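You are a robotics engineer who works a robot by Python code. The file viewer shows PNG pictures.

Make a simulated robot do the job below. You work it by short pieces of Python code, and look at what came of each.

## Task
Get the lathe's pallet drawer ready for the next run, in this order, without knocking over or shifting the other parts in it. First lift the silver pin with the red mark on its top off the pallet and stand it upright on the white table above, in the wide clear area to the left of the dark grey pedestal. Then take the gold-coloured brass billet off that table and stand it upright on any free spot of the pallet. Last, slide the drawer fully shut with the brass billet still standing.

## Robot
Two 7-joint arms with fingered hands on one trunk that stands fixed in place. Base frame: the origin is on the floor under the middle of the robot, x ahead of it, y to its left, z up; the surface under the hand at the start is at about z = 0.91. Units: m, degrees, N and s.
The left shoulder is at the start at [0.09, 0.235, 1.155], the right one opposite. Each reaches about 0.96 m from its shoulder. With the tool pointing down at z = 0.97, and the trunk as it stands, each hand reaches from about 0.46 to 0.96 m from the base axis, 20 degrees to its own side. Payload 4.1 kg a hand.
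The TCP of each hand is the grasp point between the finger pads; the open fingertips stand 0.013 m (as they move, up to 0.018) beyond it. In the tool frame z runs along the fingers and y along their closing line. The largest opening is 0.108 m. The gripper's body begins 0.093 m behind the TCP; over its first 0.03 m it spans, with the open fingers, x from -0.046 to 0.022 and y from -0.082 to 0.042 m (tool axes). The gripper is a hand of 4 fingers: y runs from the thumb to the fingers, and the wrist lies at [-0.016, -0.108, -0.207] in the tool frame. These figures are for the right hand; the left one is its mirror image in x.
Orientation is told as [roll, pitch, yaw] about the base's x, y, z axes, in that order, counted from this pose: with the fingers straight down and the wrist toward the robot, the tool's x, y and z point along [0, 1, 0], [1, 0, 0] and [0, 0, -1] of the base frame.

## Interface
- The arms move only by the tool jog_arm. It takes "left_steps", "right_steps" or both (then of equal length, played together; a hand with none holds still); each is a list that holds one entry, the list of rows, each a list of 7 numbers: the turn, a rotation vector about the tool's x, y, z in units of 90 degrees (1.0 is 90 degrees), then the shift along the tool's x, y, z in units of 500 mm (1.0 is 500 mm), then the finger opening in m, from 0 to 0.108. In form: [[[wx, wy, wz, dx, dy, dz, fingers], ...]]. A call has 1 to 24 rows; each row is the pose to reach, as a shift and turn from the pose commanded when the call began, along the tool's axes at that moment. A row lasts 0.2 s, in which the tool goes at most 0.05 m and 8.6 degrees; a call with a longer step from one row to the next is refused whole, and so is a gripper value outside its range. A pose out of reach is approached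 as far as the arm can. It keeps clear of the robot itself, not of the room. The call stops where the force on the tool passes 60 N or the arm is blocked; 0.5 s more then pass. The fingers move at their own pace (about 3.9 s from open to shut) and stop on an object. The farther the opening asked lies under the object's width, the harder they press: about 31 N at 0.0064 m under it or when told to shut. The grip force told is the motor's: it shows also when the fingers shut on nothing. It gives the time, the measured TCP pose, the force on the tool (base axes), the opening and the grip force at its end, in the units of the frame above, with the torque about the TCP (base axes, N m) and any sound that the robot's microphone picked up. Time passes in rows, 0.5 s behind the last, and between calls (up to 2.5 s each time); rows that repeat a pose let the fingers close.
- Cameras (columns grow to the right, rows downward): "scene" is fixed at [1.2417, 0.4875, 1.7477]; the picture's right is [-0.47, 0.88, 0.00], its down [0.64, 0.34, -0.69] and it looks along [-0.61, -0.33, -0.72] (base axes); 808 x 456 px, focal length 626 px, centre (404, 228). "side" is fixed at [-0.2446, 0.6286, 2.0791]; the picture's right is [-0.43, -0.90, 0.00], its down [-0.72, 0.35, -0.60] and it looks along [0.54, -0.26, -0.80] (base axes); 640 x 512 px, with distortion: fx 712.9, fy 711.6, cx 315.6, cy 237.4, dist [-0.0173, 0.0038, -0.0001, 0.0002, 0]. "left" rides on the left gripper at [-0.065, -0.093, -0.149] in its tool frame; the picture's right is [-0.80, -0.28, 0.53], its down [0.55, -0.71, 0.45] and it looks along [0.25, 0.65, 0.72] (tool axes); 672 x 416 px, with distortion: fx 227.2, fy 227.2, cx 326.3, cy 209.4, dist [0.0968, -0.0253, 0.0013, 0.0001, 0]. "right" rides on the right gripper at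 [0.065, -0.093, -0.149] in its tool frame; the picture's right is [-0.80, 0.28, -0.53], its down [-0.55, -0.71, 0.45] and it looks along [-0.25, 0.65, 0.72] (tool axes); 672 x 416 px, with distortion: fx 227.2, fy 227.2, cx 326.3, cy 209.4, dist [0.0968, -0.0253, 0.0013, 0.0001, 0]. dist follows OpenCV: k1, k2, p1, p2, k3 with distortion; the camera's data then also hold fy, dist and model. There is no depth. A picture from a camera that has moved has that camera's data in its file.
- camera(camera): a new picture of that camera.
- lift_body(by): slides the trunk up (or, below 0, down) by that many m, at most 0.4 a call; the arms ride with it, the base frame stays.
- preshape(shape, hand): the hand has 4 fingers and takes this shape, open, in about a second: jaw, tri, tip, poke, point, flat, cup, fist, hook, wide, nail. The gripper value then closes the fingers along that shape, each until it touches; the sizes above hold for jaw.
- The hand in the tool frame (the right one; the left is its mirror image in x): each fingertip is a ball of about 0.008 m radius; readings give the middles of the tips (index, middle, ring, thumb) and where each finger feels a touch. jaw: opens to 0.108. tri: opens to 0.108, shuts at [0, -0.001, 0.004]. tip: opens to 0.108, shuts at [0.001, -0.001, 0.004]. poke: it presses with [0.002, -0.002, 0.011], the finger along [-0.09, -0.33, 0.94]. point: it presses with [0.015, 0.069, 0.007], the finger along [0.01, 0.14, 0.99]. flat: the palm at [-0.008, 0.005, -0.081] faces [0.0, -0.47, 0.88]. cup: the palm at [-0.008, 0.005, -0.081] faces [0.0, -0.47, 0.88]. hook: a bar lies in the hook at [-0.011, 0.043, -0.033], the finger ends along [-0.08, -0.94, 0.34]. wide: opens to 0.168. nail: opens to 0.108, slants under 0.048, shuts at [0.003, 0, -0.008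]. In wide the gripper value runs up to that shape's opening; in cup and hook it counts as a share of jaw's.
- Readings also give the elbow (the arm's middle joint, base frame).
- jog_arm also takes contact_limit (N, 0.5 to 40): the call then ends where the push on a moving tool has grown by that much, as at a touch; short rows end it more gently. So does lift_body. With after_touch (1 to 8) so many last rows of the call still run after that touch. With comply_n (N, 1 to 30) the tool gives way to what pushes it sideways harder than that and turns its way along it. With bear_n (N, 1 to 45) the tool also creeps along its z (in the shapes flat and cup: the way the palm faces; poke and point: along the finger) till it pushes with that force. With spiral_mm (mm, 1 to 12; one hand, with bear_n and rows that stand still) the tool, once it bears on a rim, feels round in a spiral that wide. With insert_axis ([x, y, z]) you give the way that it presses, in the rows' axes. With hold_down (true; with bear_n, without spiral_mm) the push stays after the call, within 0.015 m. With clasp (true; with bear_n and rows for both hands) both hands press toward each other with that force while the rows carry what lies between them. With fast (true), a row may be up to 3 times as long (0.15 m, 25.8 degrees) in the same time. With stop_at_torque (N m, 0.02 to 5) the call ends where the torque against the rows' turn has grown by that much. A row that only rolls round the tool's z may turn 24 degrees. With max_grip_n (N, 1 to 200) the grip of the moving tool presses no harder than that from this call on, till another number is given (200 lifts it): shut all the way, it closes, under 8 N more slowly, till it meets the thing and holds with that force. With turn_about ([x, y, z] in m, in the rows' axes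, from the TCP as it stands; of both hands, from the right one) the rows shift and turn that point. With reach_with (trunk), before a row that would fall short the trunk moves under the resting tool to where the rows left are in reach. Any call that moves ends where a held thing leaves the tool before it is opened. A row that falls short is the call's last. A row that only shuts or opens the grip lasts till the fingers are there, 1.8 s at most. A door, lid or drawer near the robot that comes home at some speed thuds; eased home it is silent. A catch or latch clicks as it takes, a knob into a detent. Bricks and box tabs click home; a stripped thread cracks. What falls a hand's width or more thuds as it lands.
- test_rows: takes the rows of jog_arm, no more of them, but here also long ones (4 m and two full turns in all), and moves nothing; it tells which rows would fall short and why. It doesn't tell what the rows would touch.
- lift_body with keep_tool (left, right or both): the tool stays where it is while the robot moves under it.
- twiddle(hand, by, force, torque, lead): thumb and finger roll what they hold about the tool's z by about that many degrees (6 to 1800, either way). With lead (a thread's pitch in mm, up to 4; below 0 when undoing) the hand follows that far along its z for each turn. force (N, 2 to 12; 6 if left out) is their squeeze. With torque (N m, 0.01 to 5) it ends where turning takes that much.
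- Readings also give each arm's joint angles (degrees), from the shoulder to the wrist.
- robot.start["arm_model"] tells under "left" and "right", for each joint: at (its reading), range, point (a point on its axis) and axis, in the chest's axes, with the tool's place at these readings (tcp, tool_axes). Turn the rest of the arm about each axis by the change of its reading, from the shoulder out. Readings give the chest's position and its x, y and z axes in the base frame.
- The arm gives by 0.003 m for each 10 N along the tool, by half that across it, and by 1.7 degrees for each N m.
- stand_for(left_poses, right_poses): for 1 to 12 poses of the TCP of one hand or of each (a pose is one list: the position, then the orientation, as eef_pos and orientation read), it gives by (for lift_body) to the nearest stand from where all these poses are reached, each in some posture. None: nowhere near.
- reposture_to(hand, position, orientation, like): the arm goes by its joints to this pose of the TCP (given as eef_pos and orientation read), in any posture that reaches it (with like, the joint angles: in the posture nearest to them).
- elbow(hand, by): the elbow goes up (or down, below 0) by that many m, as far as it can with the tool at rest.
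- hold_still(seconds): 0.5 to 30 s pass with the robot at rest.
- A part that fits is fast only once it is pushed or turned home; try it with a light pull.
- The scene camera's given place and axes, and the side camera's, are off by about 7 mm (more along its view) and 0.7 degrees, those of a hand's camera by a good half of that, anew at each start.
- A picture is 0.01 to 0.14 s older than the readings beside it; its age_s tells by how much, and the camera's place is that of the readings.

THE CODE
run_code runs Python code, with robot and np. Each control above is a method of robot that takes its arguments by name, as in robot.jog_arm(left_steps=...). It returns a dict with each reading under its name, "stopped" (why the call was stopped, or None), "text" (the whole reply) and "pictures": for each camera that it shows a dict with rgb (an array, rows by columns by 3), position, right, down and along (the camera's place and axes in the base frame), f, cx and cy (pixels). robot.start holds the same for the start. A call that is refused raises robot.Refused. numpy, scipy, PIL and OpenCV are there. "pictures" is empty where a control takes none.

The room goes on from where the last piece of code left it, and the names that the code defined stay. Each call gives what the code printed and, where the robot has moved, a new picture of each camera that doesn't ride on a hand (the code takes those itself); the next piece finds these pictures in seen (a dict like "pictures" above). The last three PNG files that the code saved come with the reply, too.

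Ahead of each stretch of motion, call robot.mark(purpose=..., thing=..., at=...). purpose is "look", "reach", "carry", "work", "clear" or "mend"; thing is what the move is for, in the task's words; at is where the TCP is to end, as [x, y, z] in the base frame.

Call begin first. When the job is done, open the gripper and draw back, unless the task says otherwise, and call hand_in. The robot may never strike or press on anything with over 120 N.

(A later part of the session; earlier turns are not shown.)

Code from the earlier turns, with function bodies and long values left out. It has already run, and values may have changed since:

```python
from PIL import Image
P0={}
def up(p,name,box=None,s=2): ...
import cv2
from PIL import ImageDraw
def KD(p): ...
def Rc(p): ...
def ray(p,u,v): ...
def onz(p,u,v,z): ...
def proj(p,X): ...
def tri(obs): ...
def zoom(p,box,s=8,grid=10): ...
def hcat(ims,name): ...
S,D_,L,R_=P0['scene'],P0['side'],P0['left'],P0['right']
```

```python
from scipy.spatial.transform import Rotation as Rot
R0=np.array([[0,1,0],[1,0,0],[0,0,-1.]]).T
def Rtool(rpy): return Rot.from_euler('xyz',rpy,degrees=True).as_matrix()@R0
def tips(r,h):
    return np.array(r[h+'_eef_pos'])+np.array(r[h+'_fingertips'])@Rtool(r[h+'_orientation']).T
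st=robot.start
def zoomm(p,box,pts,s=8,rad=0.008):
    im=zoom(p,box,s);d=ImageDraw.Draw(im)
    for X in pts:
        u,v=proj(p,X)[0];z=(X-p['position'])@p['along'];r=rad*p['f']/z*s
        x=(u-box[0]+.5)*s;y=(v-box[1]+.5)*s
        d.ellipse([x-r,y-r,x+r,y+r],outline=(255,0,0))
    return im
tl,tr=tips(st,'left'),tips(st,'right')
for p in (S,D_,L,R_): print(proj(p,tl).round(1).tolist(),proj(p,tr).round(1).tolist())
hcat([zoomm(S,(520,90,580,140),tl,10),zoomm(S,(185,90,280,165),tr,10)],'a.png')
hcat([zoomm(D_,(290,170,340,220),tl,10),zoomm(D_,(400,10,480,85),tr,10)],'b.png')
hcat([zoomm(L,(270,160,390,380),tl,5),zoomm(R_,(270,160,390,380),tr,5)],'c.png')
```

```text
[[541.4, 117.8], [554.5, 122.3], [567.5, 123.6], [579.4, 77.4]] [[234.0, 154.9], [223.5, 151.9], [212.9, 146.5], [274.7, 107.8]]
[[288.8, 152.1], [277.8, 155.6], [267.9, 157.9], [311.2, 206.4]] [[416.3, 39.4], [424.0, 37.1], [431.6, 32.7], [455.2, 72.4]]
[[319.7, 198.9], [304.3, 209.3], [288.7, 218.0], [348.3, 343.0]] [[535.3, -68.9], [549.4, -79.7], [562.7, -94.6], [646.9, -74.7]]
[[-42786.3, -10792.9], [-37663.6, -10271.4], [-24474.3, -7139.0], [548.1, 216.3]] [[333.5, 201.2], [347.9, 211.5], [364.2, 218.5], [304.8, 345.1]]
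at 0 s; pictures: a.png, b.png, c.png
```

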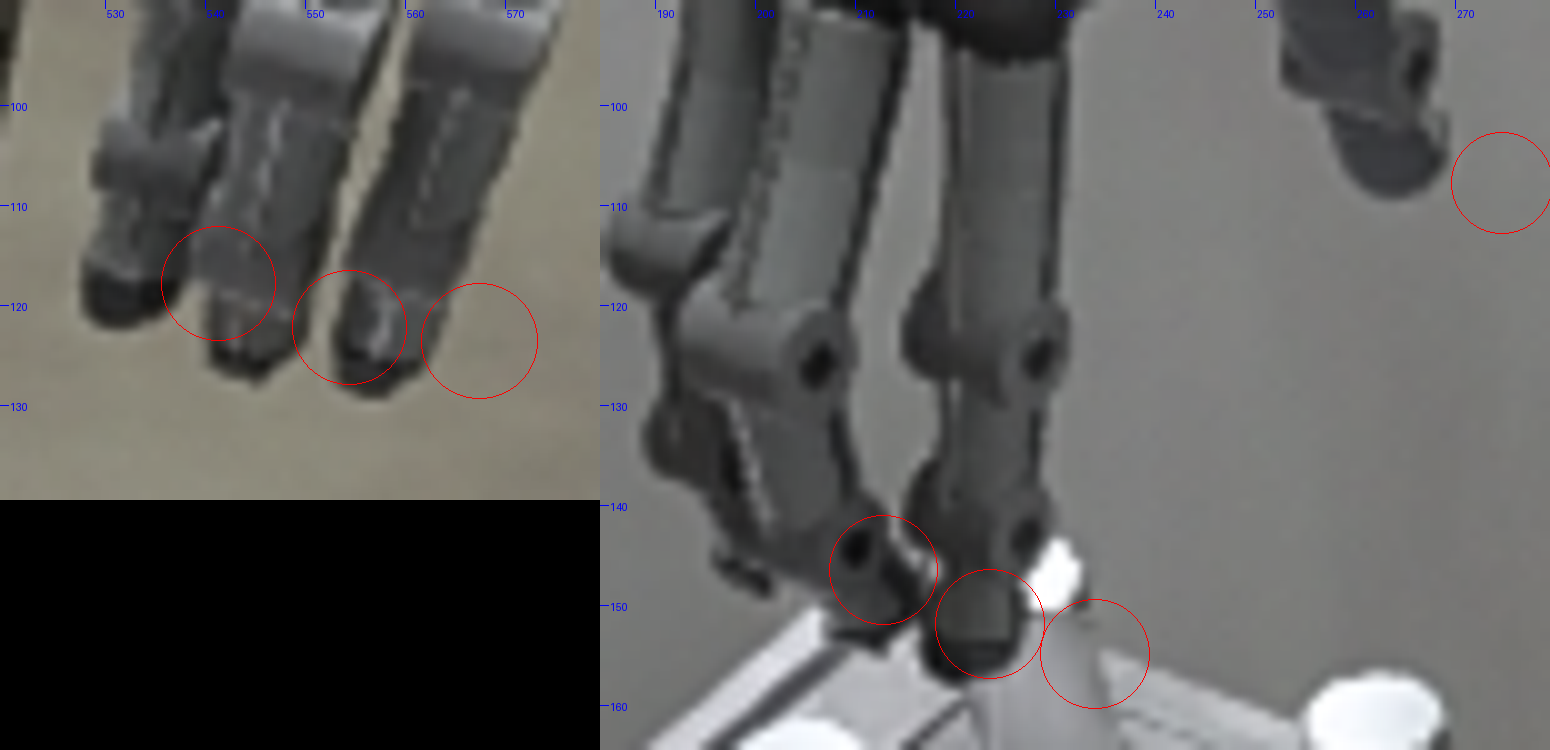

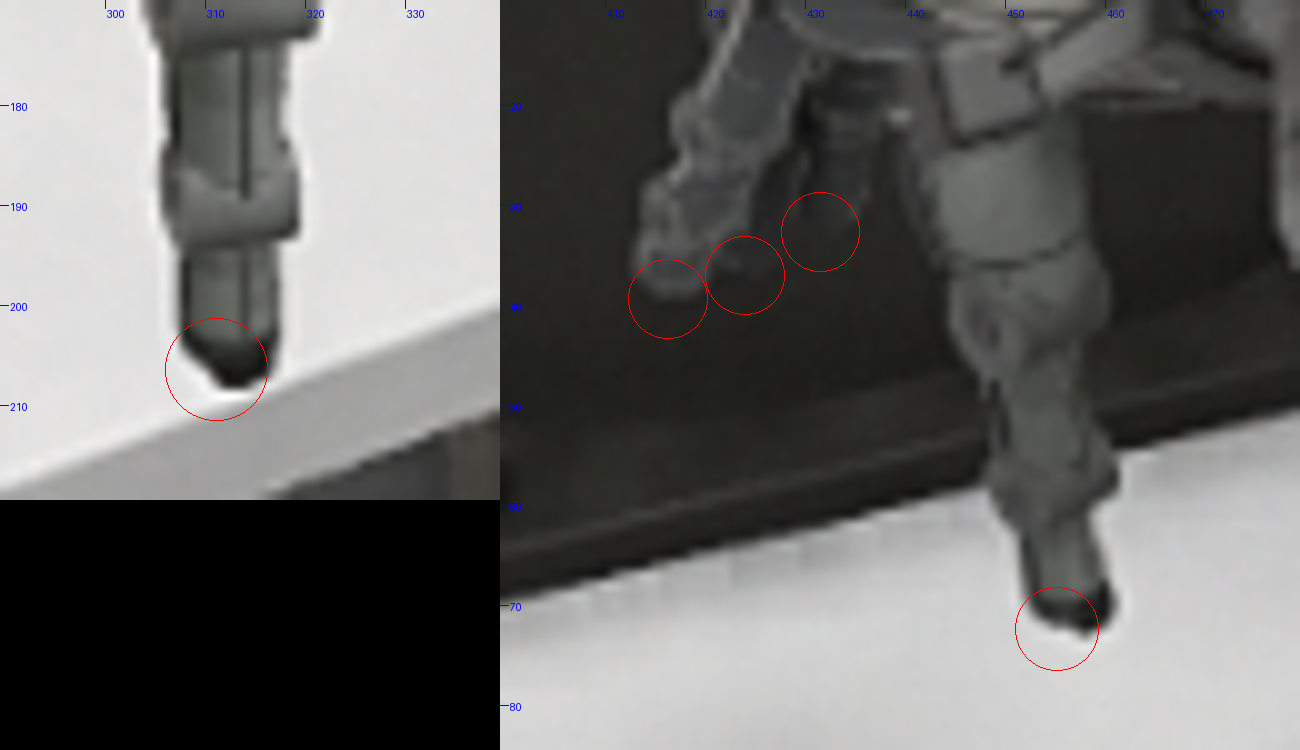

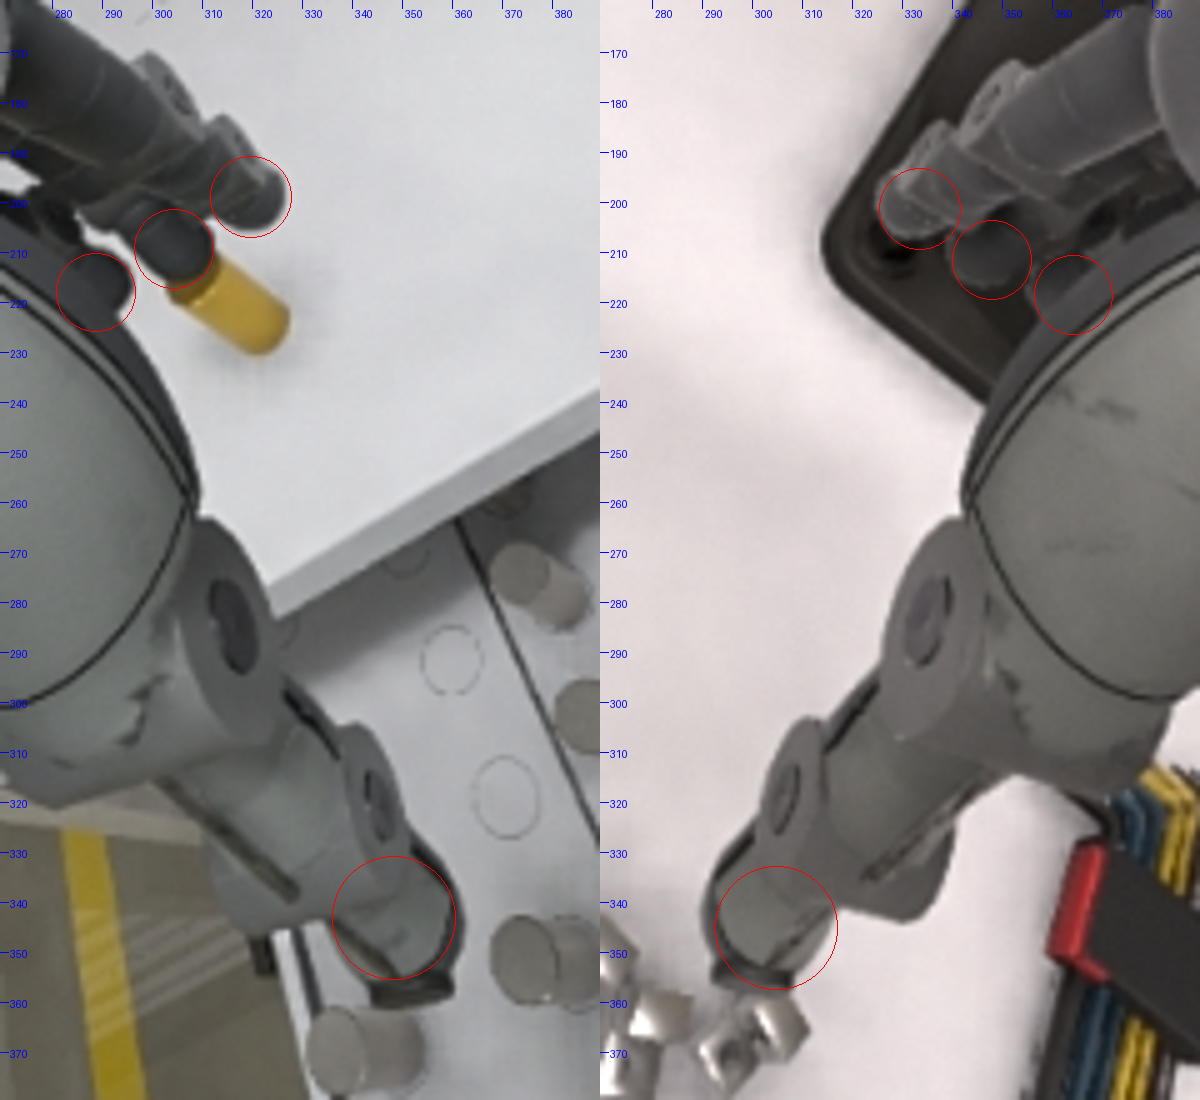

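```python
from scipy.optimize import least_squares
def cs(x,y):return(440+x/5-.5,200+y/5-.5)
def cs2(x,y):return(x/2-.5,y/2-.5)
def cl(x,y):return(320+x/4.5-.5,230+y/4.5-.5)
def cd(x,y):return(100+x/5-.5,330+y/5-.5)
def cd2(x,y):return(x/2.5-.5,y/2.5-.5)
# views: name -> (picture, camera)
V={'S':(S,'scene'),'D':(D_,'side'),'L':(L,'left'),'R':(R_,'right')}
O={
'pin':{'S':(390,212.8),'D':(449,293.3),'L':(655.3,291)},
'bt':{'S':(538.8,364.3),'D':(191.8,178.5),'L':(308,215)},
'bb':{'S':(531.3,388),'D':(195.5,199.3),'L':(322,225)},
'corner':{'S':(739.3,399.5),'D':(84,294)},
'le':{'D':(274,69.5),'L':(373.5,100),'R':(244.5,116.3)},
'le2':{'D':(149,113),'L':(297,164),'R':(82.5,3)},
'1A':{'S':cs(1096,578),'D':cd(471,373)},
'1B':{'S':cs(817,468),'L':cl(322,749),'D':cd(730,263)},
'1C':{'S':cs(625,394),'L':cl(473,686)},
'1D':{'S':cs(370,295),'L':cl(710,595)},
'1E':{'S':cs(195,226),'L':cl(903,526)},
'2A':{'S':cs(1049,732),'L':cl(78,631)},
'2B':{'S':cs(758,615),'L':cl(247,549)},
'2C':{'S':cs(560,536),'L':cl(379,488)},
'2D':{'S':cs(299,428),'L':cl(581,396),'D':cd2(785,791)},
'2E':{'S':cs(119,355),'L':cl(746,326),'D':cd2(867,759)},
'sAB':{'S':cs(919,587),'L':cl(286,815),'D':cd(634,415)},
'sCD':{'S':cs(484,415),'L':cl(633,681)},
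'sEF':{'S':cs(83,257),'L':cl(1067,525)},
'3C':{'L':cl(303,329),'D':cd2(630,766)},'3D':{'L':cl(481,240),'D':cd2(746,721)},'3E':{'L':cl(625,170),'D':cd2(827,689)},'3F':{'L':cl(847,63),'D':cd2(936,645)},
'4C':{'L':cl(243,199),'D':cd2(596,697)},'4D':{'L':cl(401,112),'D':cd2(710,655)},'4E':{'L':cl(527,44),'D':cd2(788,623)},
'c1F':{'S':cs2(862,494),'L':cl(1171,431)},
'c1G':{'S':(400.2,234.8),'L':cl(1390,350)},
'c1H':{'S':cs2(718,436),'D':cd2(1197,740)},
'c2F':{'L':cl(990,251),'D':cd2(973,749)},'c2G':{'L':cl(1182,171),'D':cd2(1048,718)},'c2H':{'L':cl(1474,46),'D':cd2(1150,675)},
'hole1':{'D':cd2(318,34),'L':cs2(698,112),'R':cs2(458,3)},
'hole2':{'D':cd2(693,23),'R':cs2(622,215)},
}
FIX=[('S',tl[0],(532.5,117.2)),('S',tl[1],(545,122.3)),('S',tl[2],(557.7,123.8)),('S',tr[0],(221.5,152.8)),('S',tr[3],(263.7,104.3)),
('D',tl[3],(312.4,203.5)),('D',tr[3],(456.5,68.7)),('D',tr[0],(417,35.7)),
('L',tl[0],(319.7,198.5)),('L',tl[1],(305,208.5)),('L',tl[2],(289,217)),('L',tl[3],(350,344)),('R',tr[0],(332,199.7)),('R',tr[1],(347,210)),('R',tr[3],(302.5,342.5))]
CAM=['scene','side','left','right']
def corr(p,c):
    q=dict(p);Rm=Rc(p)
    u,_,vt=np.linalg.svd(Rm);Rm=u@vt
    Rn=Rot.from_rotvec(c[:3]).as_matrix()@Rm
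    q['right'],q['down'],q['along']=Rn;q['position']=np.array(p['position'])+Rm.T@c[3:]
    return q
def BA(show=True):
    global CC,PT
    names=list(O)
    X0=np.array([tri([(V[v][0],*uv) for v,uv in O[n].items()])[0] for n in names])
    def res(x):
        C=dict(zip(CAM,x[:24].reshape(4,6)));X=x[24:].reshape(-1,3)
        Q={v:corr(p,C[c]) for v,(p,c) in V.items()}
        r=[]
        for v in V:
            idx=[i for i,n in enumerate(names) if v in O[n]]
            if idx: r+=list(((proj(Q[v],X[idx])-np.array([O[names[i]][v] for i in idx]))/0.5).ravel())
        for v,Xf,uv in FIX: r+=list((proj(Q[v],Xf)[0]-uv)/1.2)
        for c in CAM:
            k=1 if c in('scene','side') else .55
            r+=list(C[c][:3]/np.radians(.6*k))+list(C[c][3:]/(np.array([.005,.005,.008])*k))
        return np.array(r)
    s=least_squares(res,np.r_[np.zeros(24),X0.ravel()],loss='soft_l1',f_scale=2,x_scale=0.01)
    CC=dict(zip(CAM,s.x[:24].reshape(4,6)));PT=dict(zip(names,s.x[24:].reshape(-1,3)))
    for c in CAM: print(c,np.degrees(CC[c][:3]).round(2),CC[c][3:])
    if show:
      for n in names: print(n,PT[n],{v:(proj(corr(V[v][0],CC[V[v][1]]),PT[n])[0]-uv).round(1).tolist() for v,uv in O[n].items()})
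BA()
```

```text
scene [ 0.3  -0.95  0.34] [ 0.0005 -0.0033  0.0066]
side [0.16 0.07 0.05] [-0.0002  0.0025 -0.0016]
left [ 0.14 -0.24  0.08] [-0.0014 -0.0005  0.0004]
right [ 0.22  0.02 -0.05] [ 0.0014  0.0005 -0.0005]
pin [0.3748 0.0129 0.7533] {'S': [-0.0, 0.0], 'D': [-0.2, 0.0], 'L': [0.1, -0.1]}
bt [0.7309 0.4462 0.9774] {'S': [-0.0, -0.0], 'D': [0.1, 0.5], 'L': [-0.3, -0.6]}
bb [0.7313 0.4468 0.9118] {'S': [0.1, 0.1], 'D': [0.4, 0.1], 'L': [-0.2, -0.1]}
corner [0.6021 0.7228 0.9099] {'S': [-0.3, -0.1], 'D': [-0.5, 0.1]}
le [1.0501 0.1299 0.9044] {'D': [-0.5, 0.1], 'L': [0.7, -0.4], 'R': [-0.1, -0.1]}
le2 [1.0347 0.4567 0.9045] {'D': [-0.2, 0.1], 'L': [0.7, -0.4], 'R': [-0.1, -0.1]}
1A [0.37   0.6036 0.7547] {'S': [-0.0, -0.0], 'D': [-0.0, 0.0]}
1B [0.3695 0.4933 0.7549] {'S': [-0.1, 0.0], 'L': [-0.2, 0.0], 'D': [0.1, 0.1]}
1C [0.3699 0.4141 0.7551] {'S': [-0.0, 0.0], 'L': [-0.0, 0.0]}
1D [0.3698 0.3038 0.755 ] {'S': [0.0, 0.0], 'L': [0.0, -0.0]}
1E [0.3693 0.2249 0.7551] {'S': [0.3, 0.1], 'L': [0.2, -0.2]}
2A [0.4497 0.6032 0.755 ] {'S': [-0.2, 0.0], 'L': [-0.2, 0.1]}
2B [0.4497 0.4928 0.7547] {'S': [0.0, -0.0], 'L': [0.0, -0.0]}
2C [0.4495 0.4139 0.7538] {'S': [0.1, -0.0], 'L': [0.1, -0.1]}
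2D [0.4497 0.3043 0.7551] {'S': [0.1, 0.1], 'L': [0.1, 0.0], 'D': [0.1, -0.1]}
2E [0.4492 0.2254 0.7539] {'S': [0.3, 0.3], 'L': [0.0, 0.2], 'D': [0.3, -0.4]}
sAB [0.3535 0.548  0.6909] {'S': [0.1, -0.1], 'L': [0.0, -0.2], 'D': [0.1, 0.1]}
sCD [0.3529 0.3595 0.6896] {'S': [0.0, 0.0], 'L': [0.0, -0.0]}
sEF [0.353  0.1697 0.689 ] {'S': [-0.2, -0.1], 'L': [-0.1, 0.1]}
3C [0.53   0.4145 0.754 ] {'L': [-0.0, -0.0], 'D': [0.0, 0.0]}
3D [0.53   0.3046 0.7523] {'L': [0.1, 0.0], 'D': [-0.1, -0.0]}
3E [0.5306 0.2246 0.7504] {'L': [-0.1, -0.0], 'D': [0.1, 0.0]}
3F [0.5307 0.1144 0.751 ] {'L': [-0.1, 0.0], 'D': [0.1, -0.0]}
4C [0.6114 0.4142 0.7505] {'L': [0.1, 0.1], 'D': [-0.1, -0.1]}
4D [0.6122 0.3038 0.7471] {'L': [0.4, 0.2], 'D': [-0.3, -0.2]}
4E [0.6131 0.2242 0.7472] {'L': [-0.0, -0.0], 'D': [0.0, 0.0]}
c1F [0.3695 0.1146 0.6899] {'S': [0.2, 0.1], 'L': [0.1, -0.1]}
c1G [0.3691 0.0359 0.6882] {'S': [-0.2, -0.1], 'L': [-0.1, 0.1]}
c1H [ 0.37   -0.0739  0.6912] {'S': [0.0, 0.0], 'D': [0.0, -0.0]}
c2F [0.4486 0.1161 0.6929] {'L': [-0.0, 0.0], 'D': [0.0, -0.0]}
c2G [0.4491 0.0366 0.6913] {'L': [-0.1, 0.1], 'D': [0.2, -0.1]}
c2H [ 0.4494 -0.0733  0.691 ] {'L': [0.0, -0.1], 'D': [-0.1, 0.1]}
hole1 [1.4312 0.3923 0.9048] {'D': [0.5, -0.5], 'L': [-58.1, 48.9], 'R': [0.1, 0.2]}
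hole2 [1.2751 0.0234 0.9033] {'D': [-0.0, 0.1], 'R': [0.1, -0.1]}
at 0 s; pictures: none, as the robot has not moved
```

```python
del O['hole1']['L']
BA(False)
def cp(p,c): return corr(p,CC[c])
Sc,Dc,Lc,Rcc=cp(S,'scene'),cp(D_,'side'),cp(L,'left'),cp(R_,'right')
for n in ['pin','bt','bb','corner','c1F','c1G','c2F','c2G','le']: print(n,PT[n])
def dist(p,X): return (X-p['position'])@p['along']
print('billet d',24.5*dist(Sc,PT['bt'])/626.4, 16.8*dist(Dc,PT['bt'])/712.9,'pin d',15*dist(Sc,PT['pin'])/626.4,15.8*dist(Dc,PT['pin'])/712.9)
print('rail corner',tri([(Sc,*cs(1207,627)),(Dc,*cd(405,586))]))
print('table edge',[onz(Sc,*cs2(*uv),.91) for uv in [(1478,799),(810,519),(178,258)]],[onz(Dc,*cd2(*uv),.91) for uv in [(210,735),(1000,450),(1555,243)]])
print('pedestal',[onz(Sc,*cs2(*uv),.91) for uv in [(300,655),(20,910),(120,515)]],[onz(Dc,*cd2(*uv),.91) for uv in [(975,178),(855,0),(1200,130)]])
for z in (.69,.70):
  print('front',z,[onz(Dc,*cd(*uv),z) for uv in [(430,535),(432,553),(440,578),(1100,258),(1160,260)]],[onz(Sc,*cs(*uv),z) for uv in [(500,373),(500,392),(1000,570)]],[onz(Lc,*cl(*uv),z) for uv in [(1000,582),(1000,610),(1000,650)]])
hcat([zoom(D_,(165,410,265,480),12)],'a.png')
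hcat([zoom(D_,(70,260,200,440),6)],'b.png')
hcat([zoom(D_,(510,80,640,220),8)],'c.png')
```

```text
scene [ 0.29 -0.98  0.25] [-0.0002 -0.0032  0.0066]
side [0.21 0.06 0.04] [-0.0002  0.0012 -0.0016]
left [ 0.03 -0.3  -0.  ] [-0.0016 -0.0001  0.0003]
right [0.02 0.15 0.04] [ 0.0017  0.0012 -0.0006]
pin [0.3744 0.0129 0.7533]
bt [0.7314 0.4458 0.9772]
bb [0.7318 0.4464 0.9115]
corner [0.6029 0.7227 0.9093]
c1F [0.3693 0.1145 0.6896]
c1G [0.3687 0.0358 0.6878]
c2F [0.4484 0.1161 0.6932]
c2G [0.4486 0.0367 0.6921]
le [1.0459 0.1306 0.908 ]
billet d 0.03438976674164634 0.03436630369872231 pin d 0.033400104181140165 0.034513834115925394
rail corner (array([0.3232, 0.6561, 0.6966]), [array([0.2, 0.1]), array([ 0.2, -0.1])])
table edge [array([0.6031, 0.7217, 0.91  ]), array([0.5983, 0.1641, 0.91  ]), array([ 0.5966, -0.5969,  0.91  ])] [array([0.6036, 0.7224, 0.91  ]), array([0.5959, 0.0284, 0.91  ]), array([ 0.597 , -0.5819,  0.91  ])]
pedestal [array([ 0.9162, -0.1249,  0.91  ]), array([ 1.1611, -0.144 ,  0.91  ]), array([ 0.8804, -0.3646,  0.91  ])] [array([ 0.917 , -0.1245,  0.91  ]), array([ 1.2281, -0.1483,  0.91  ]), array([ 0.8836, -0.366 ,  0.91  ])]
front 0.69 [array([0.3417, 0.6406, 0.69  ]), array([0.3343, 0.6423, 0.69  ]), array([0.3231, 0.6429, 0.69  ]), array([0.3352, 0.3448, 0.69  ]), array([0.3235, 0.3224, 0.69  ])] [array([0.3283, 0.3579, 0.69  ]), array([0.3385, 0.3615, 0.69  ]), array([0.3294, 0.5754, 0.69  ])] [array([0.3436, 0.2047, 0.69  ]), array([0.3358, 0.2117, 0.69  ]), array([0.3249, 0.2215, 0.69  ])]
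front 0.7 [array([0.3375, 0.6405, 0.7   ]), array([0.3301, 0.6423, 0.7   ]), array([0.319 , 0.6428, 0.7   ]), array([0.331 , 0.3469, 0.7   ]), array([0.3194, 0.3246, 0.7   ])] [array([0.3369, 0.3591, 0.7   ]), array([0.347 , 0.3626, 0.7   ]), array([0.338 , 0.5745, 0.7   ])] [array([0.3439, 0.2055, 0.7   ]), array([0.3362, 0.2124, 0.7   ]), array([0.3254, 0.2221, 0.7   ])]
at 0 s; pictures: a.png, b.png, c.png
```

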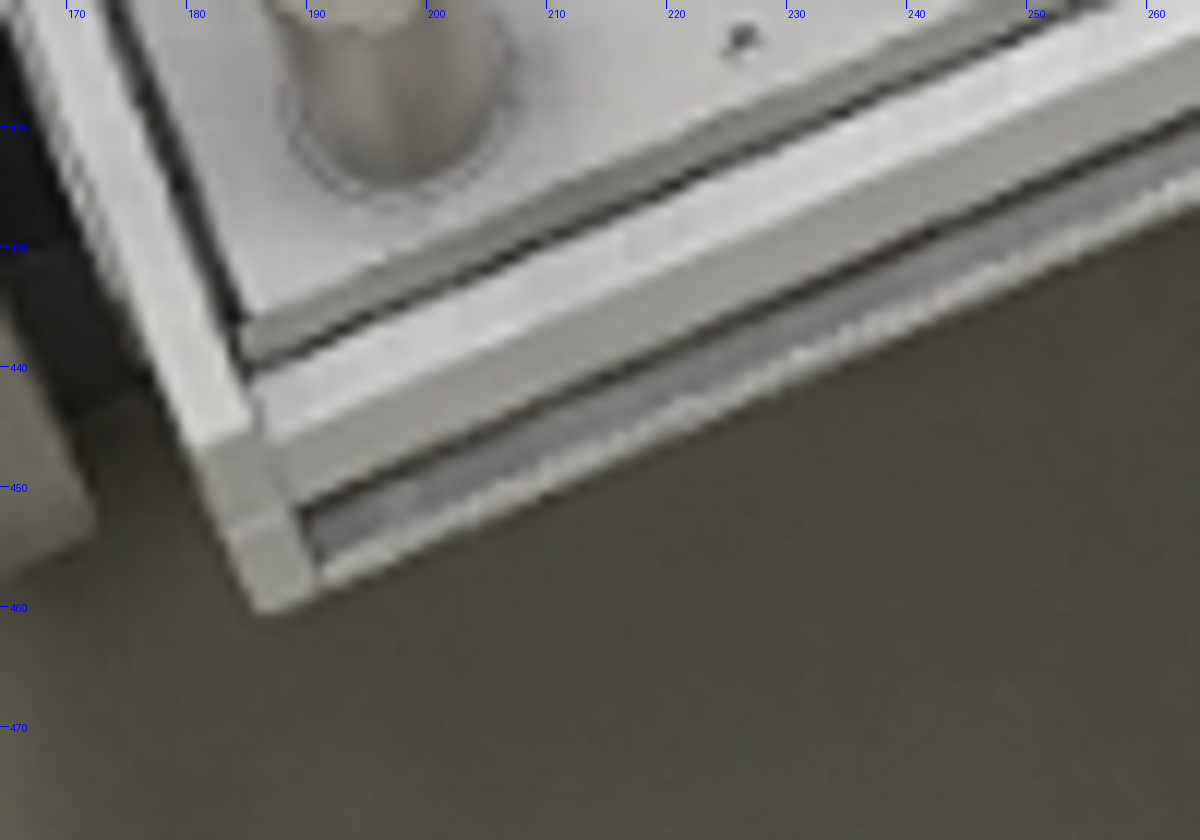

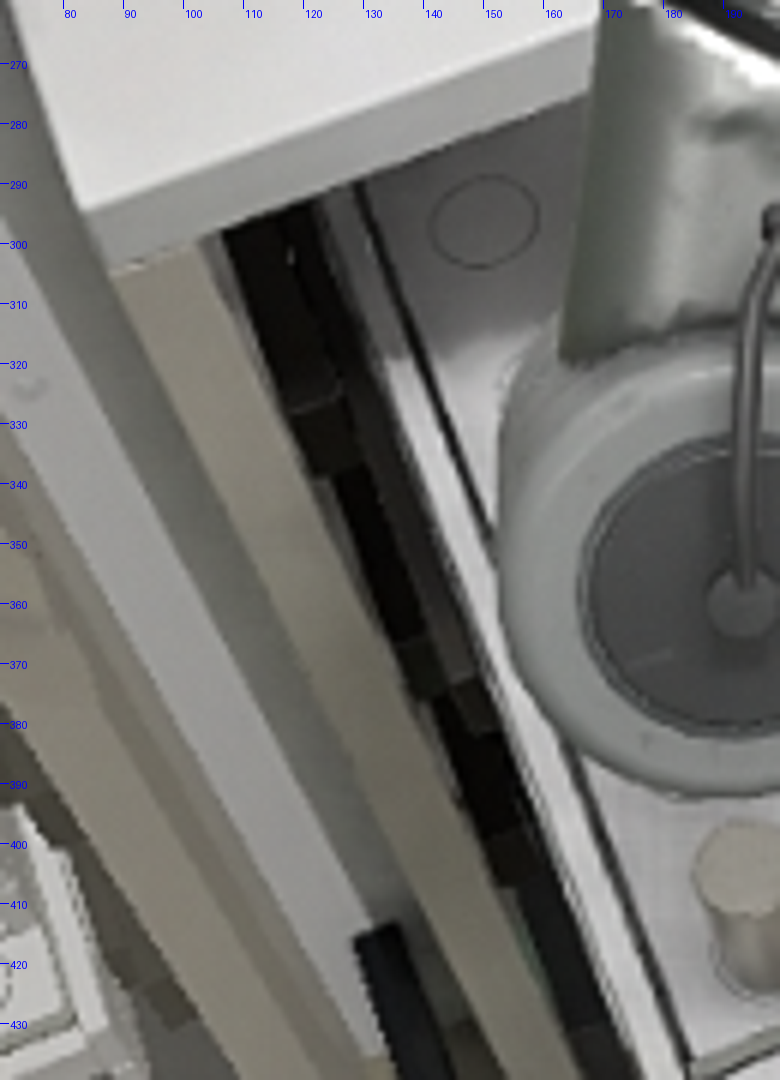

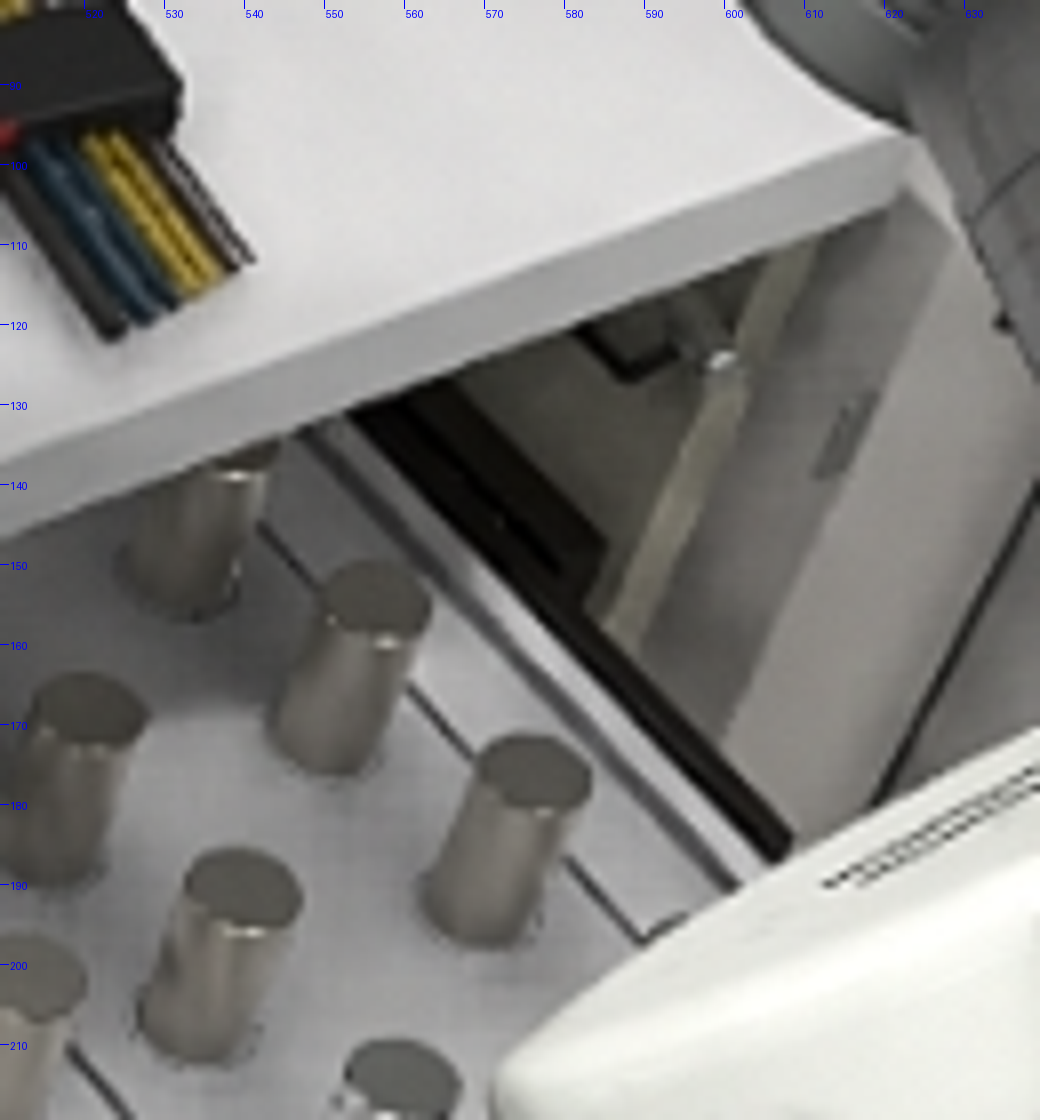

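```python
from scipy.interpolate import PchipInterpolator
from scipy.special import comb
def onx(p,u,v,x):
    o,d=ray(p,u,v);return o+d*(x-o[0])/d[0]
print([onx(Dc,*uv,0.323) for uv in [(187,446),(189,452),(191,457),(191.5,459)]], onx(Dc,88,304,0.603))
last=robot.start
def pose(h='left',r=None):
    r=r or last
    return np.array(r[h+'_eef_pos'],float),np.array(r[h+'_orientation'],float)
def torows(poses,h='left'):
    p0,o0=pose(h);Ra=Rtool(o0);rows=[]
    for p,o,g in poses:
        w=Rot.from_matrix(Ra.T@Rtool(o)).as_rotvec()/(np.pi/2)
        rows.append([float(x) for x in [*w,*(Ra.T@(np.array(p)-p0)/.5),g]])
    return rows
def ease(n,a=0.25,b=0.3):
    t=(np.arange(n*50)+.5)/(n*50)
    v=np.minimum(1,np.minimum(t/a if a else 1+0*t,(1-t)/b if b else 1+0*t));s=np.cumsum(v);s/=s[-1]
    return s[49::50]
def bez(ctrl,o1,g0,g1,n,o0=None,a=.25,b=.3,orng=(0,1)):
    c=np.array(ctrl,float);k=len(c)-1;t=np.linspace(0,1,500)
    B=sum(comb(k,i)*((1-t)**(k-i)*t**i)[:,None]*c[i] for i in range(k+1))
    sl=np.r_[0,np.cumsum(np.linalg.norm(np.diff(B,axis=0),axis=1))];sl/=sl[-1]
    o0=pose()[1] if o0 is None else np.array(o0,float);out=[]
    for s in ease(n,a,b):
        q=np.clip((s-orng[0])/(orng[1]-orng[0]),0,1)
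        out.append((np.array([np.interp(s,sl,B[:,j]) for j in range(3)]),o0+(np.array(o1)-o0)*q,g0+(g1-g0)*s))
    return out
def steps(ps):
    p,o=pose();m=[0,0]
    for q,oo,g in ps:
        m[0]=max(m[0],np.linalg.norm(q-p));m[1]=max(m[1],np.degrees(Rot.from_matrix(Rtool(o).T@Rtool(oo)).magnitude()));p,o=q,oo
    return m
def show(r):
    print('\n'.join(l for l in r['text'].split('\n') if not l.startswith('right_')));print('stopped:',r['stopped'])
def go(ps,**k):
    global last
    last=robot.jog_arm(left_steps=[torows(ps)],**k);show(last);return last
def test(ps): print(np.round(steps(ps),3),robot.test_rows(left_steps=[torows(ps)])['text'])
pin=np.array([0.3745,0.013])
for yaw in (0,-30,-45,-60,-80):
    print(yaw)
    test([([*pin,.82],[0,0,yaw],.07),([*pin,.733],[0,0,yaw],.07),([.40,.08,1.0],[0,0,yaw],.07),([.86,.2,1.0],[0,0,-10],.07),([.86,.2,.955],[0,0,-10],.07),([.731,.446,.955],[0,0,-10],.07)]if 0 else [(np.array(p),o,g) for p,o,g in [([*pin,.82],[0,0,yaw],.07),([*pin,.733],[0,0,yaw],.07),([.42,.08,1.0],[0,0,yaw],.07),([.86,.2,1.0],[0,0,-10],.07),([.86,.2,.955],[0,0,-10],.07),([.731,.446,.955],[0,0,-10],.07)]])
```

```text
[array([0.323 , 0.6444, 0.6871]), array([0.323 , 0.6453, 0.6537]), array([0.323 , 0.6454, 0.6242]), array([0.323 , 0.646 , 0.6128])] [0.603  0.7235 0.8726]
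0
[ 0.513 10.   ] left hand would fall short: row 1, 6 (row 1: joint 4, 6 at its end (1 is at the shoulder); short by 0.222 m and 0.0 degrees; another posture of the arm reaches the last pose; with reach_with the robot looks for a place from which the rows are in reach)
left fingertips at the last pose, as now bent (base frame): [[0.787, 0.426, 0.951], [0.792, 0.444, 0.951], [0.795, 0.462, 0.955], [0.67, 0.462, 0.953]]
-30
[ 0.513 29.9  ] left hand would fall short: row 1, 6 (row 1: joint 4 at its end (1 is at the shoulder); short by 0.204 m and 12.0 degrees; another posture of the arm reaches the last pose; with reach_with the robot looks for a place from which the rows are in reach)
left fingertips at the last pose, as now bent (base frame): [[0.787, 0.426, 0.951], [0.792, 0.444, 0.951], [0.795, 0.462, 0.955], [0.67, 0.462, 0.953]]
-45
[ 0.513 44.9  ] left hand would fall short: row 6 (row 6: joint 7 at its end (1 is at the shoulder); short by 0.116 m and 0.0 degrees; another posture of the arm reaches the last pose; with reach_with the robot looks for a place from which the rows are in reach)
left fingertips at the last pose, as now bent (base frame): [[0.787, 0.426, 0.951], [0.792, 0.444, 0.951], [0.795, 0.462, 0.955], [0.67, 0.462, 0.953]]
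-60
[ 0.513 59.9  ] left hand would fall short: row 6 (row 6: joint 7 at its end (1 is at the shoulder); short by 0.116 m and 0.0 degrees; another posture of the arm reaches the last pose; with reach_with the robot looks for a place from which the rows are in reach)
left fingertips at the last pose, as now bent (base frame): [[0.787, 0.426, 0.951], [0.792, 0.444, 0.951], [0.795, 0.462, 0.955], [0.67, 0.462, 0.953]]
-80
[ 0.513 79.9  ] left hand would fall short: row 4, 5, 6 (row 4: joint 3, 5 at its end (1 is at the shoulder); short by 0.27 m and 41.0 degrees; another posture of the arm reaches the last pose; with reach_with the robot looks for a place from which the rows are in reach)
left fingertips at the last pose, as now bent (base frame): [[0.787, 0.426, 0.951], [0.792, 0.444, 0.951], [0.795, 0.462, 0.955], [0.67, 0.462, 0.953]]
at 0 s; pictures: scene, side
```

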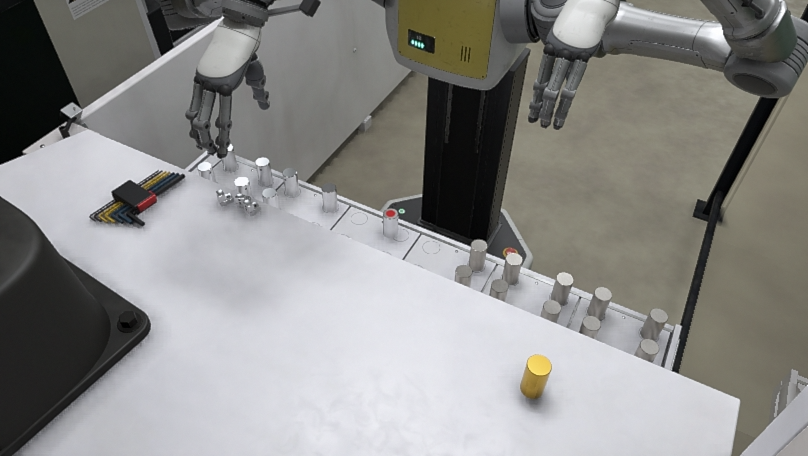

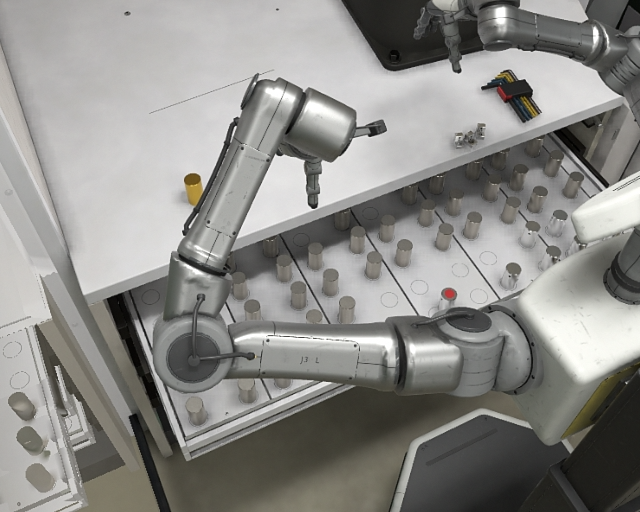

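```python
AM=robot.start['arm_model']['left']
CH=np.array(robot.start['chest position']);CA=np.array(robot.start['chest axes']).T
RG=np.array(AM['range'])
def fk(q,ch=None):
    ch=CH if ch is None else ch
    Rm=np.eye(3);t=np.zeros(3);P=[];A=[]
    for i in range(7):
        p=Rm@np.array(AM['point'][i])+t;a=Rm@np.array(AM['axis'][i]);a/=np.linalg.norm(a)
        P.append(p);A.append(a)
        Ri=Rot.from_rotvec(a*np.radians(q[i]-AM['at'][i])).as_matrix()
        Rm=Ri@Rm;t=Ri@(t-p)+p
    return CA@(Rm@np.array(AM['tcp'])+t)+ch,CA@Rm@np.array(AM['tool_axes']).T,np.array(P)@CA.T+ch,np.array(A)@CA.T
def ik(q,p,o,it=8):
    q=np.array(q,float);Rt=Rtool(o)
    for _ in range(it):
        x,Rm,P,A=fk(q)
        e=np.r_[p-x,.3*Rot.from_matrix(Rt@Rm.T).as_rotvec()]
        J=np.r_[np.cross(A,x-P).T,.3*A.T]
        q+=np.degrees(J.T@np.linalg.solve(J@J.T+1e-5*np.eye(6),e))
    return q
def sim(wps,q=None):
    q=np.array(last['left_joint angles'] if q is None else q,float);p,o=pose()
    for w in wps:
        for s in np.linspace(0,1,16)[1:]:
            q=ik(q,p+(np.array(w[0])-p)*s,o+(np.array(w[1])-o)*s,3)
        p,o=np.array(w[0]),np.array(w[1]);P=fk(q)[2]
        print(p,o,q.round(0),'elbow',P[3].round(2),'wr',P[5].round(2))
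print(fk(AM['at'])[0])
sim([([.43,.17,1.0],[0,0,-35]),([*pin,.82],[0,0,-60]),([*pin,.733],[0,0,-60]),([.45,.08,1.0],[0,0,-50]),([.86,.2,.955],[0,0,-20]),([.731,.446,.955],[0,0,10]),([.731,.446,.955],[0,0,-10]),([.731,.446,.955],[0,0,25]),([.45,.15,1.0],[0,0,-40]),([.369,.036,.735],[0,0,-60])])
```

```text
[0.4474 0.3243 1.2218]
[0.43 0.17 1.  ] [  0   0 -35] [  49.   68.  -25.  136. -103.   83. -143.] elbow [0.3  0.56 1.1 ] wr [0.35 0.25 1.21]
[0.3745 0.013  0.82  ] [  0   0 -60] [  43.   41.  -52.  133. -131.   75. -155.] elbow [0.34 0.44 0.95] wr [0.33 0.11 1.03]
[0.3745 0.013  0.733 ] [  0   0 -60] [  35.   41.  -58.  126. -140.   65. -160.] elbow [0.31 0.45 0.91] wr [0.33 0.11 0.94]
[0.45 0.08 1.  ] [  0   0 -50] [  59.   53.  -35.  128. -105.   83. -152.] elbow [0.38 0.48 1.08] wr [0.39 0.17 1.21]
[0.86  0.2   0.955] [  0   0 -20] [  73.   35.  -37.   40. -115.   64. -189.] elbow [0.45 0.35 1.11] wr [0.76 0.25 1.16]
[0.731 0.446 0.955] [ 0  0 10] [  53.   67.  -33.   74. -117.   70. -157.] elbow [0.31 0.55 1.11] wr [0.62 0.44 1.16]
[0.731 0.446 0.955] [  0   0 -10] [  51.   66.  -30.   68. -104.   66. -185.] elbow [0.31 0.55 1.09] wr [0.63 0.48 1.16]
[0.731 0.446 0.955] [ 0  0 25] [  55.   66.  -36.   77. -126.   77. -138.] elbow [0.32 0.54 1.11] wr [0.63 0.41 1.16]
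[0.45 0.15 1.  ] [  0   0 -40] [  55.   67.  -32.  131. -102.   78. -148.] elbow [0.31 0.54 1.11] wr [0.38 0.23 1.21]
[0.369 0.036 0.735] [  0   0 -60] [  35.   45.  -59.  128. -139.   63. -160.] elbow [0.3  0.47 0.93] wr [0.33 0.14 0.94]
at 0 s; pictures: none, as the robot has not moved
```

```python
W=[([.45,.17,1.0],[0,0,-30]),([*pin,.82],[0,0,-50]),([*pin,.733],[0,0,-50]),([.47,.08,1.0],[0,0,-35]),([.86,.2,.955],[0,0,8]),([.731,.446,.955],[0,0,18]),([.48,.17,1.0],[0,0,-25]),([.369,.036,.735],[0,0,-48])]
for extra in ([([.369,.05,.80],[0,0,-48]),([.29,.2,.76],[0,-15,-30]),([.29,.26,.672],[0,-25,-15]),([.64,.26,.672],[0,-25,-15])],
              [([.369,.05,.80],[0,0,-48]),([.30,.11,.76],[0,-10,-48]),([.29,.115,.672],[0,-25,-45]),([.64,.115,.672],[0,-25,-45])],
              [([.369,.05,.80],[0,0,-48]),([.30,.15,.76],[0,-10,-40]),([.29,.16,.672],[0,-20,-30]),([.64,.16,.672],[0,-20,-30])]):
    sim(W+extra)
    test([(np.array(p),o,.07) for p,o in W+extra])
```

```text
[0.45 0.17 1.  ] [  0   0 -30] [  52.   67.  -27.  134. -106.   84. -139.] elbow [0.31 0.55 1.1 ] wr [0.36 0.24 1.21]
[0.3745 0.013  0.82  ] [  0   0 -50] [  44.   40.  -54.  136. -138.   81. -142.] elbow [0.35 0.43 0.95] wr [0.32 0.11 1.03]
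[0.3745 0.013  0.733 ] [  0   0 -50] [  37.   40.  -61.  129. -148.   70. -146.] elbow [0.31 0.44 0.92] wr [0.32 0.11 0.94]
[0.47 0.08 1.  ] [  0   0 -35] [  61.   51.  -35.  128. -113.   91. -137.] elbow [0.39 0.46 1.08] wr [0.39 0.16 1.21]
[0.86  0.2   0.955] [0 0 8] [  74.   34.  -39.   48. -135.   72. -151.] elbow [0.46 0.35 1.11] wr [0.75 0.2  1.16]
[0.731 0.446 0.955] [ 0  0 18] [  53.   65.  -31.   76. -124.   75. -147.] elbow [0.32 0.54 1.1 ] wr [0.62 0.43 1.16]
[0.48 0.17 1.  ] [  0   0 -25] [  54.   65.  -30.  130. -109.   86. -137.] elbow [0.32 0.54 1.1 ] wr [0.39 0.23 1.21]
[0.369 0.036 0.735] [  0   0 -48] [  34.   43.  -58.  132. -148.   71. -145.] elbow [0.29 0.46 0.92] wr [0.31 0.13 0.94]
[0.369 0.05  0.8  ] [  0   0 -48] [  39.   46.  -53.  138. -140.   77. -143.] elbow [0.32 0.47 0.95] wr [0.31 0.14 1.01]
[0.29 0.2  0.76] [  0 -15 -30] [  -3.   76.  -44.  154. -181.   49. -121.] elbow [0.08 0.61 1.03] wr [0.16 0.29 0.93]
[0.29  0.26  0.672] [  0 -25 -15] [ -29.   65.  -35.  141. -219.   38. -101.] elbow [-0.05  0.57  0.99] wr [0.12 0.32 0.81]
[0.64  0.26  0.672] [  0 -25 -15] [  28.   57.  -51.   99. -177.   29. -114.] elbow [0.24 0.53 0.96] wr [0.47 0.32 0.81]
[ 0.411 43.   ] left hand would fall short: row 10, 11, 12 (row 10: joint 4, 7 at its end (1 is at the shoulder); short by 0.127 m and 17.0 degrees; another posture of the arm reaches the last pose; with reach_with the robot looks for a place from which the rows are in reach)
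left fingertips at the last pose, as now bent (base frame): [[0.691, 0.235, 0.695], [0.696, 0.253, 0.695], [0.699, 0.271, 0.699], [0.587, 0.279, 0.645]]
[0.45 0.17 1.  ] [  0   0 -30] [  52.   67.  -27.  134. -106.   84. -139.] elbow [0.31 0.55 1.1 ] wr [0.36 0.24 1.21]
[0.3745 0.013  0.82  ] [  0   0 -50] [  44.   40.  -54.  136. -138.   81. -142.] elbow [0.35 0.43 0.95] wr [0.32 0.11 1.03]
[0.3745 0.013  0.733 ] [  0   0 -50] [  37.   40.  -61.  129. -148.   70. -146.] elbow [0.31 0.44 0.92] wr [0.32 0.11 0.94]
[0.47 0.08 1.  ] [  0   0 -35] [  61.   51.  -35.  128. -113.   91. -137.] elbow [0.39 0.46 1.08] wr [0.39 0.16 1.21]
[0.86  0.2   0.955] [0 0 8] [  74.   34.  -39.   48. -135.   72. -151.] elbow [0.46 0.35 1.11] wr [0.75 0.2  1.16]
[0.731 0.446 0.955] [ 0  0 18] [  53.   65.  -31.   76. -124.   75. -147.] elbow [0.32 0.54 1.1 ] wr [0.62 0.43 1.16]
[0.48 0.17 1.  ] [  0   0 -25] [  54.   65.  -30.  130. -109.   86. -137.] elbow [0.32 0.54 1.1 ] wr [0.39 0.23 1.21]
[0.369 0.036 0.735] [  0   0 -48] [  34.   43.  -58.  132. -148.   71. -145.] elbow [0.29 0.46 0.92] wr [0.31 0.13 0.94]
[0.369 0.05  0.8  ] [  0   0 -48] [  39.   46.  -53.  138. -140.   77. -143.] elbow [0.32 0.47 0.95] wr [0.31 0.14 1.01]
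[0.3  0.11 0.76] [  0 -10 -48] [  19.   62.  -55.  148. -159.   56. -142.] elbow [0.19 0.56 0.96] wr [0.22 0.23 0.95]
[0.29  0.115 0.672] [  0 -25 -45] [  -5.   60.  -51.  136. -191.   26. -136.] elbow [0.06 0.56 0.93] wr [0.17 0.26 0.81]
[0.64  0.115 0.672] [  0 -25 -45] [  51.   50.  -77.   87. -160.    5. -128.] elbow [0.35 0.47 1.01] wr [0.52 0.26 0.81]
[ 0.411 43.   ] left hand would fall short: row 10 (row 10: joint 4, 7 at its end (1 is at the shoulder); short by 0.038 m and 4.0 degrees; another posture of the arm reaches the last pose; with reach_with the robot looks for a place from which the rows are in reach)
left fingertips at the last pose, as now bent (base frame): [[0.672, 0.067, 0.695], [0.686, 0.08, 0.695], [0.698, 0.094, 0.699], [0.604, 0.157, 0.645]]
[0.45 0.17 1.  ] [  0   0 -30] [  52.   67.  -27.  134. -106.   84. -139.] elbow [0.31 0.55 1.1 ] wr [0.36 0.24 1.21]
[0.3745 0.013  0.82  ] [  0   0 -50] [  44.   40.  -54.  136. -138.   81. -142.] elbow [0.35 0.43 0.95] wr [0.32 0.11 1.03]
[0.3745 0.013  0.733 ] [  0   0 -50] [  37.   40.  -61.  129. -148.   70. -146.] elbow [0.31 0.44 0.92] wr [0.32 0.11 0.94]
[0.47 0.08 1.  ] [  0   0 -35] [  61.   51.  -35.  128. -113.   91. -137.] elbow [0.39 0.46 1.08] wr [0.39 0.16 1.21]
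[0.86  0.2   0.955] [0 0 8] [  74.   34.  -39.   48. -135.   72. -151.] elbow [0.46 0.35 1.11] wr [0.75 0.2  1.16]
[0.731 0.446 0.955] [ 0  0 18] [  53.   65.  -31.   76. -124.   75. -147.] elbow [0.32 0.54 1.1 ] wr [0.62 0.43 1.16]
[0.48 0.17 1.  ] [  0   0 -25] [  54.   65.  -30.  130. -109.   86. -137.] elbow [0.32 0.54 1.1 ] wr [0.39 0.23 1.21]
[0.369 0.036 0.735] [  0   0 -48] [  34.   43.  -58.  132. -148.   71. -145.] elbow [0.29 0.46 0.92] wr [0.31 0.13 0.94]
[0.369 0.05  0.8  ] [  0   0 -48] [  39.   46.  -53.  138. -140.   77. -143.] elbow [0.32 0.47 0.95] wr [0.31 0.14 1.01]
[0.3  0.15 0.76] [  0 -10 -40] [  12.   68.  -50.  151. -164.   55. -135.] elbow [0.15 0.58 0.99] wr [0.2  0.25 0.95]
[0.29  0.16  0.672] [  0 -20 -30] [ -11.   60.  -48.  141. -198.   41. -125.] elbow [0.03 0.56 0.94] wr [0.15 0.26 0.83]
[0.64  0.16  0.672] [  0 -20 -30] [  41.   52.  -63.   93. -158.   23. -132.] elbow [0.31 0.5  0.98] wr [0.5  0.26 0.83]
[ 0.411 43.   ] left hand would fall short: row 10, 11 (row 10: joint 4, 7 at its end (1 is at the shoulder); short by 0.072 m and 7.0 degrees; another posture of the arm reaches the last pose; with reach_with the robot looks for a place from which the rows are in reach)
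left fingertips at the last pose, as now bent (base frame): [[0.684, 0.121, 0.69], [0.695, 0.137, 0.69], [0.702, 0.154, 0.694], [0.592, 0.193, 0.65]]
at 0 s; pictures: scene, side
```

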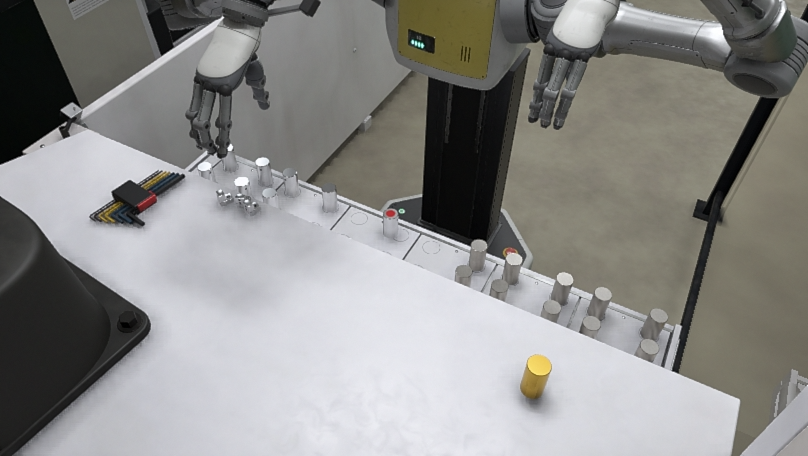

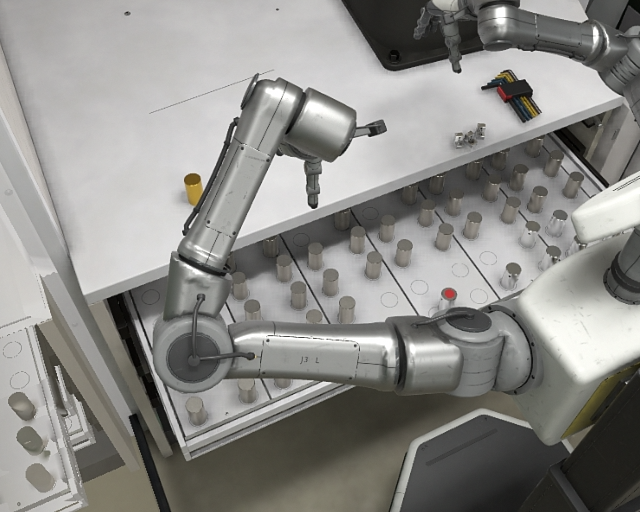

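```python
robot.mark(purpose='reach',thing='silver pin with the red mark',at=[0.3745,0.013,0.735])
last=robot.preshape(shape='tri',hand='left');show(last)
p,o=pose()
ps=bez([p,[.47,.19,1.04],[.39,.03,.90],[*pin,.80]],[0,0,-50],.108,.072,17,a=.2,b=.3,orng=(0,.95))
t=robot.test_rows(left_steps=[torows(ps)])['text'];print(steps(ps),t)
if 'short' not in t:
    go(ps)
    L1=robot.camera(camera='left')['pictures']['left'];up(L1,'a.png')
```

```text
time_s: 0.9
left_eef_pos: [0.4518, 0.3262, 1.2184]
left_orientation: [0.0, 0.0, -0.1]
left_wrist_force: [-0.5, -0.6, -0.1]
left_wrist_torque: [-0.02, 0.01, 0.01]
left_grip_width: 0.1055
left_grasp_force: 0.0
left_shape: tri
left_fingertips: [[-0.0097, 0.0608, 0.0039], [0.0101, 0.0621, 0.004], [0.0266, -0.0077, -0.0571], [0.007, -0.0609, 0.002]]
left_joint angles: [66.5, 89.1, -14.1, 114.7, -86.7, 103.0, -136.2]
left_elbow: [0.22, 0.5885, 1.2397]
trunk travel left (down, up): [-0.649, 0.291]
chest position: [0.0044, 0.0015, 1.1435]
chest axes: [[1.0, 0.0, -0.0039], [0.0, 1.0, -0.0012], [0.0039, 0.0012, 1.0]]
stopped: None
[np.float64(0.041916369225993504), np.float64(4.119711042311668)] every row is in reach
left fingertips at the last pose, as now bent (base frame): [[0.406, -0.042, 0.797], [0.422, -0.029, 0.797], [0.39, 0.035, 0.858], [0.34, 0.063, 0.799]]
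time_s: 5.4
left_eef_pos: [0.3739, 0.0113, 0.8023]
left_orientation: [0.0, 0.1, -49.7]
left_wrist_force: [0.5, -0.3, 1.3]
left_wrist_torque: [0.0, 0.02, -0.01]
left_grip_width: 0.0713
left_grasp_force: 0.1
left_shape: tri
left_fingertips: [[-0.009, 0.0437, 0.0041], [0.0097, 0.0444, 0.0042], [0.0267, -0.0078, -0.0596], [0.0054, -0.0438, 0.0033]]
left_joint angles: [46.9, 41.0, -59.7, 135.2, -140.5, 77.7, -137.4]
left_elbow: [0.3623, 0.4287, 0.9629]
left joints allow a turn about the tool's z of: [30.0, -40.0]
trunk travel left (down, up): [-0.649, 0.291]
chest position: [0.0045, 0.0004, 1.1438]
chest axes: [[1.0, 0.0, -0.0042], [0.0, 1.0, -0.0002], [0.0042, 0.0002, 1.0]]
stopped: None
at 5 s; pictures: scene, side, a.png
```

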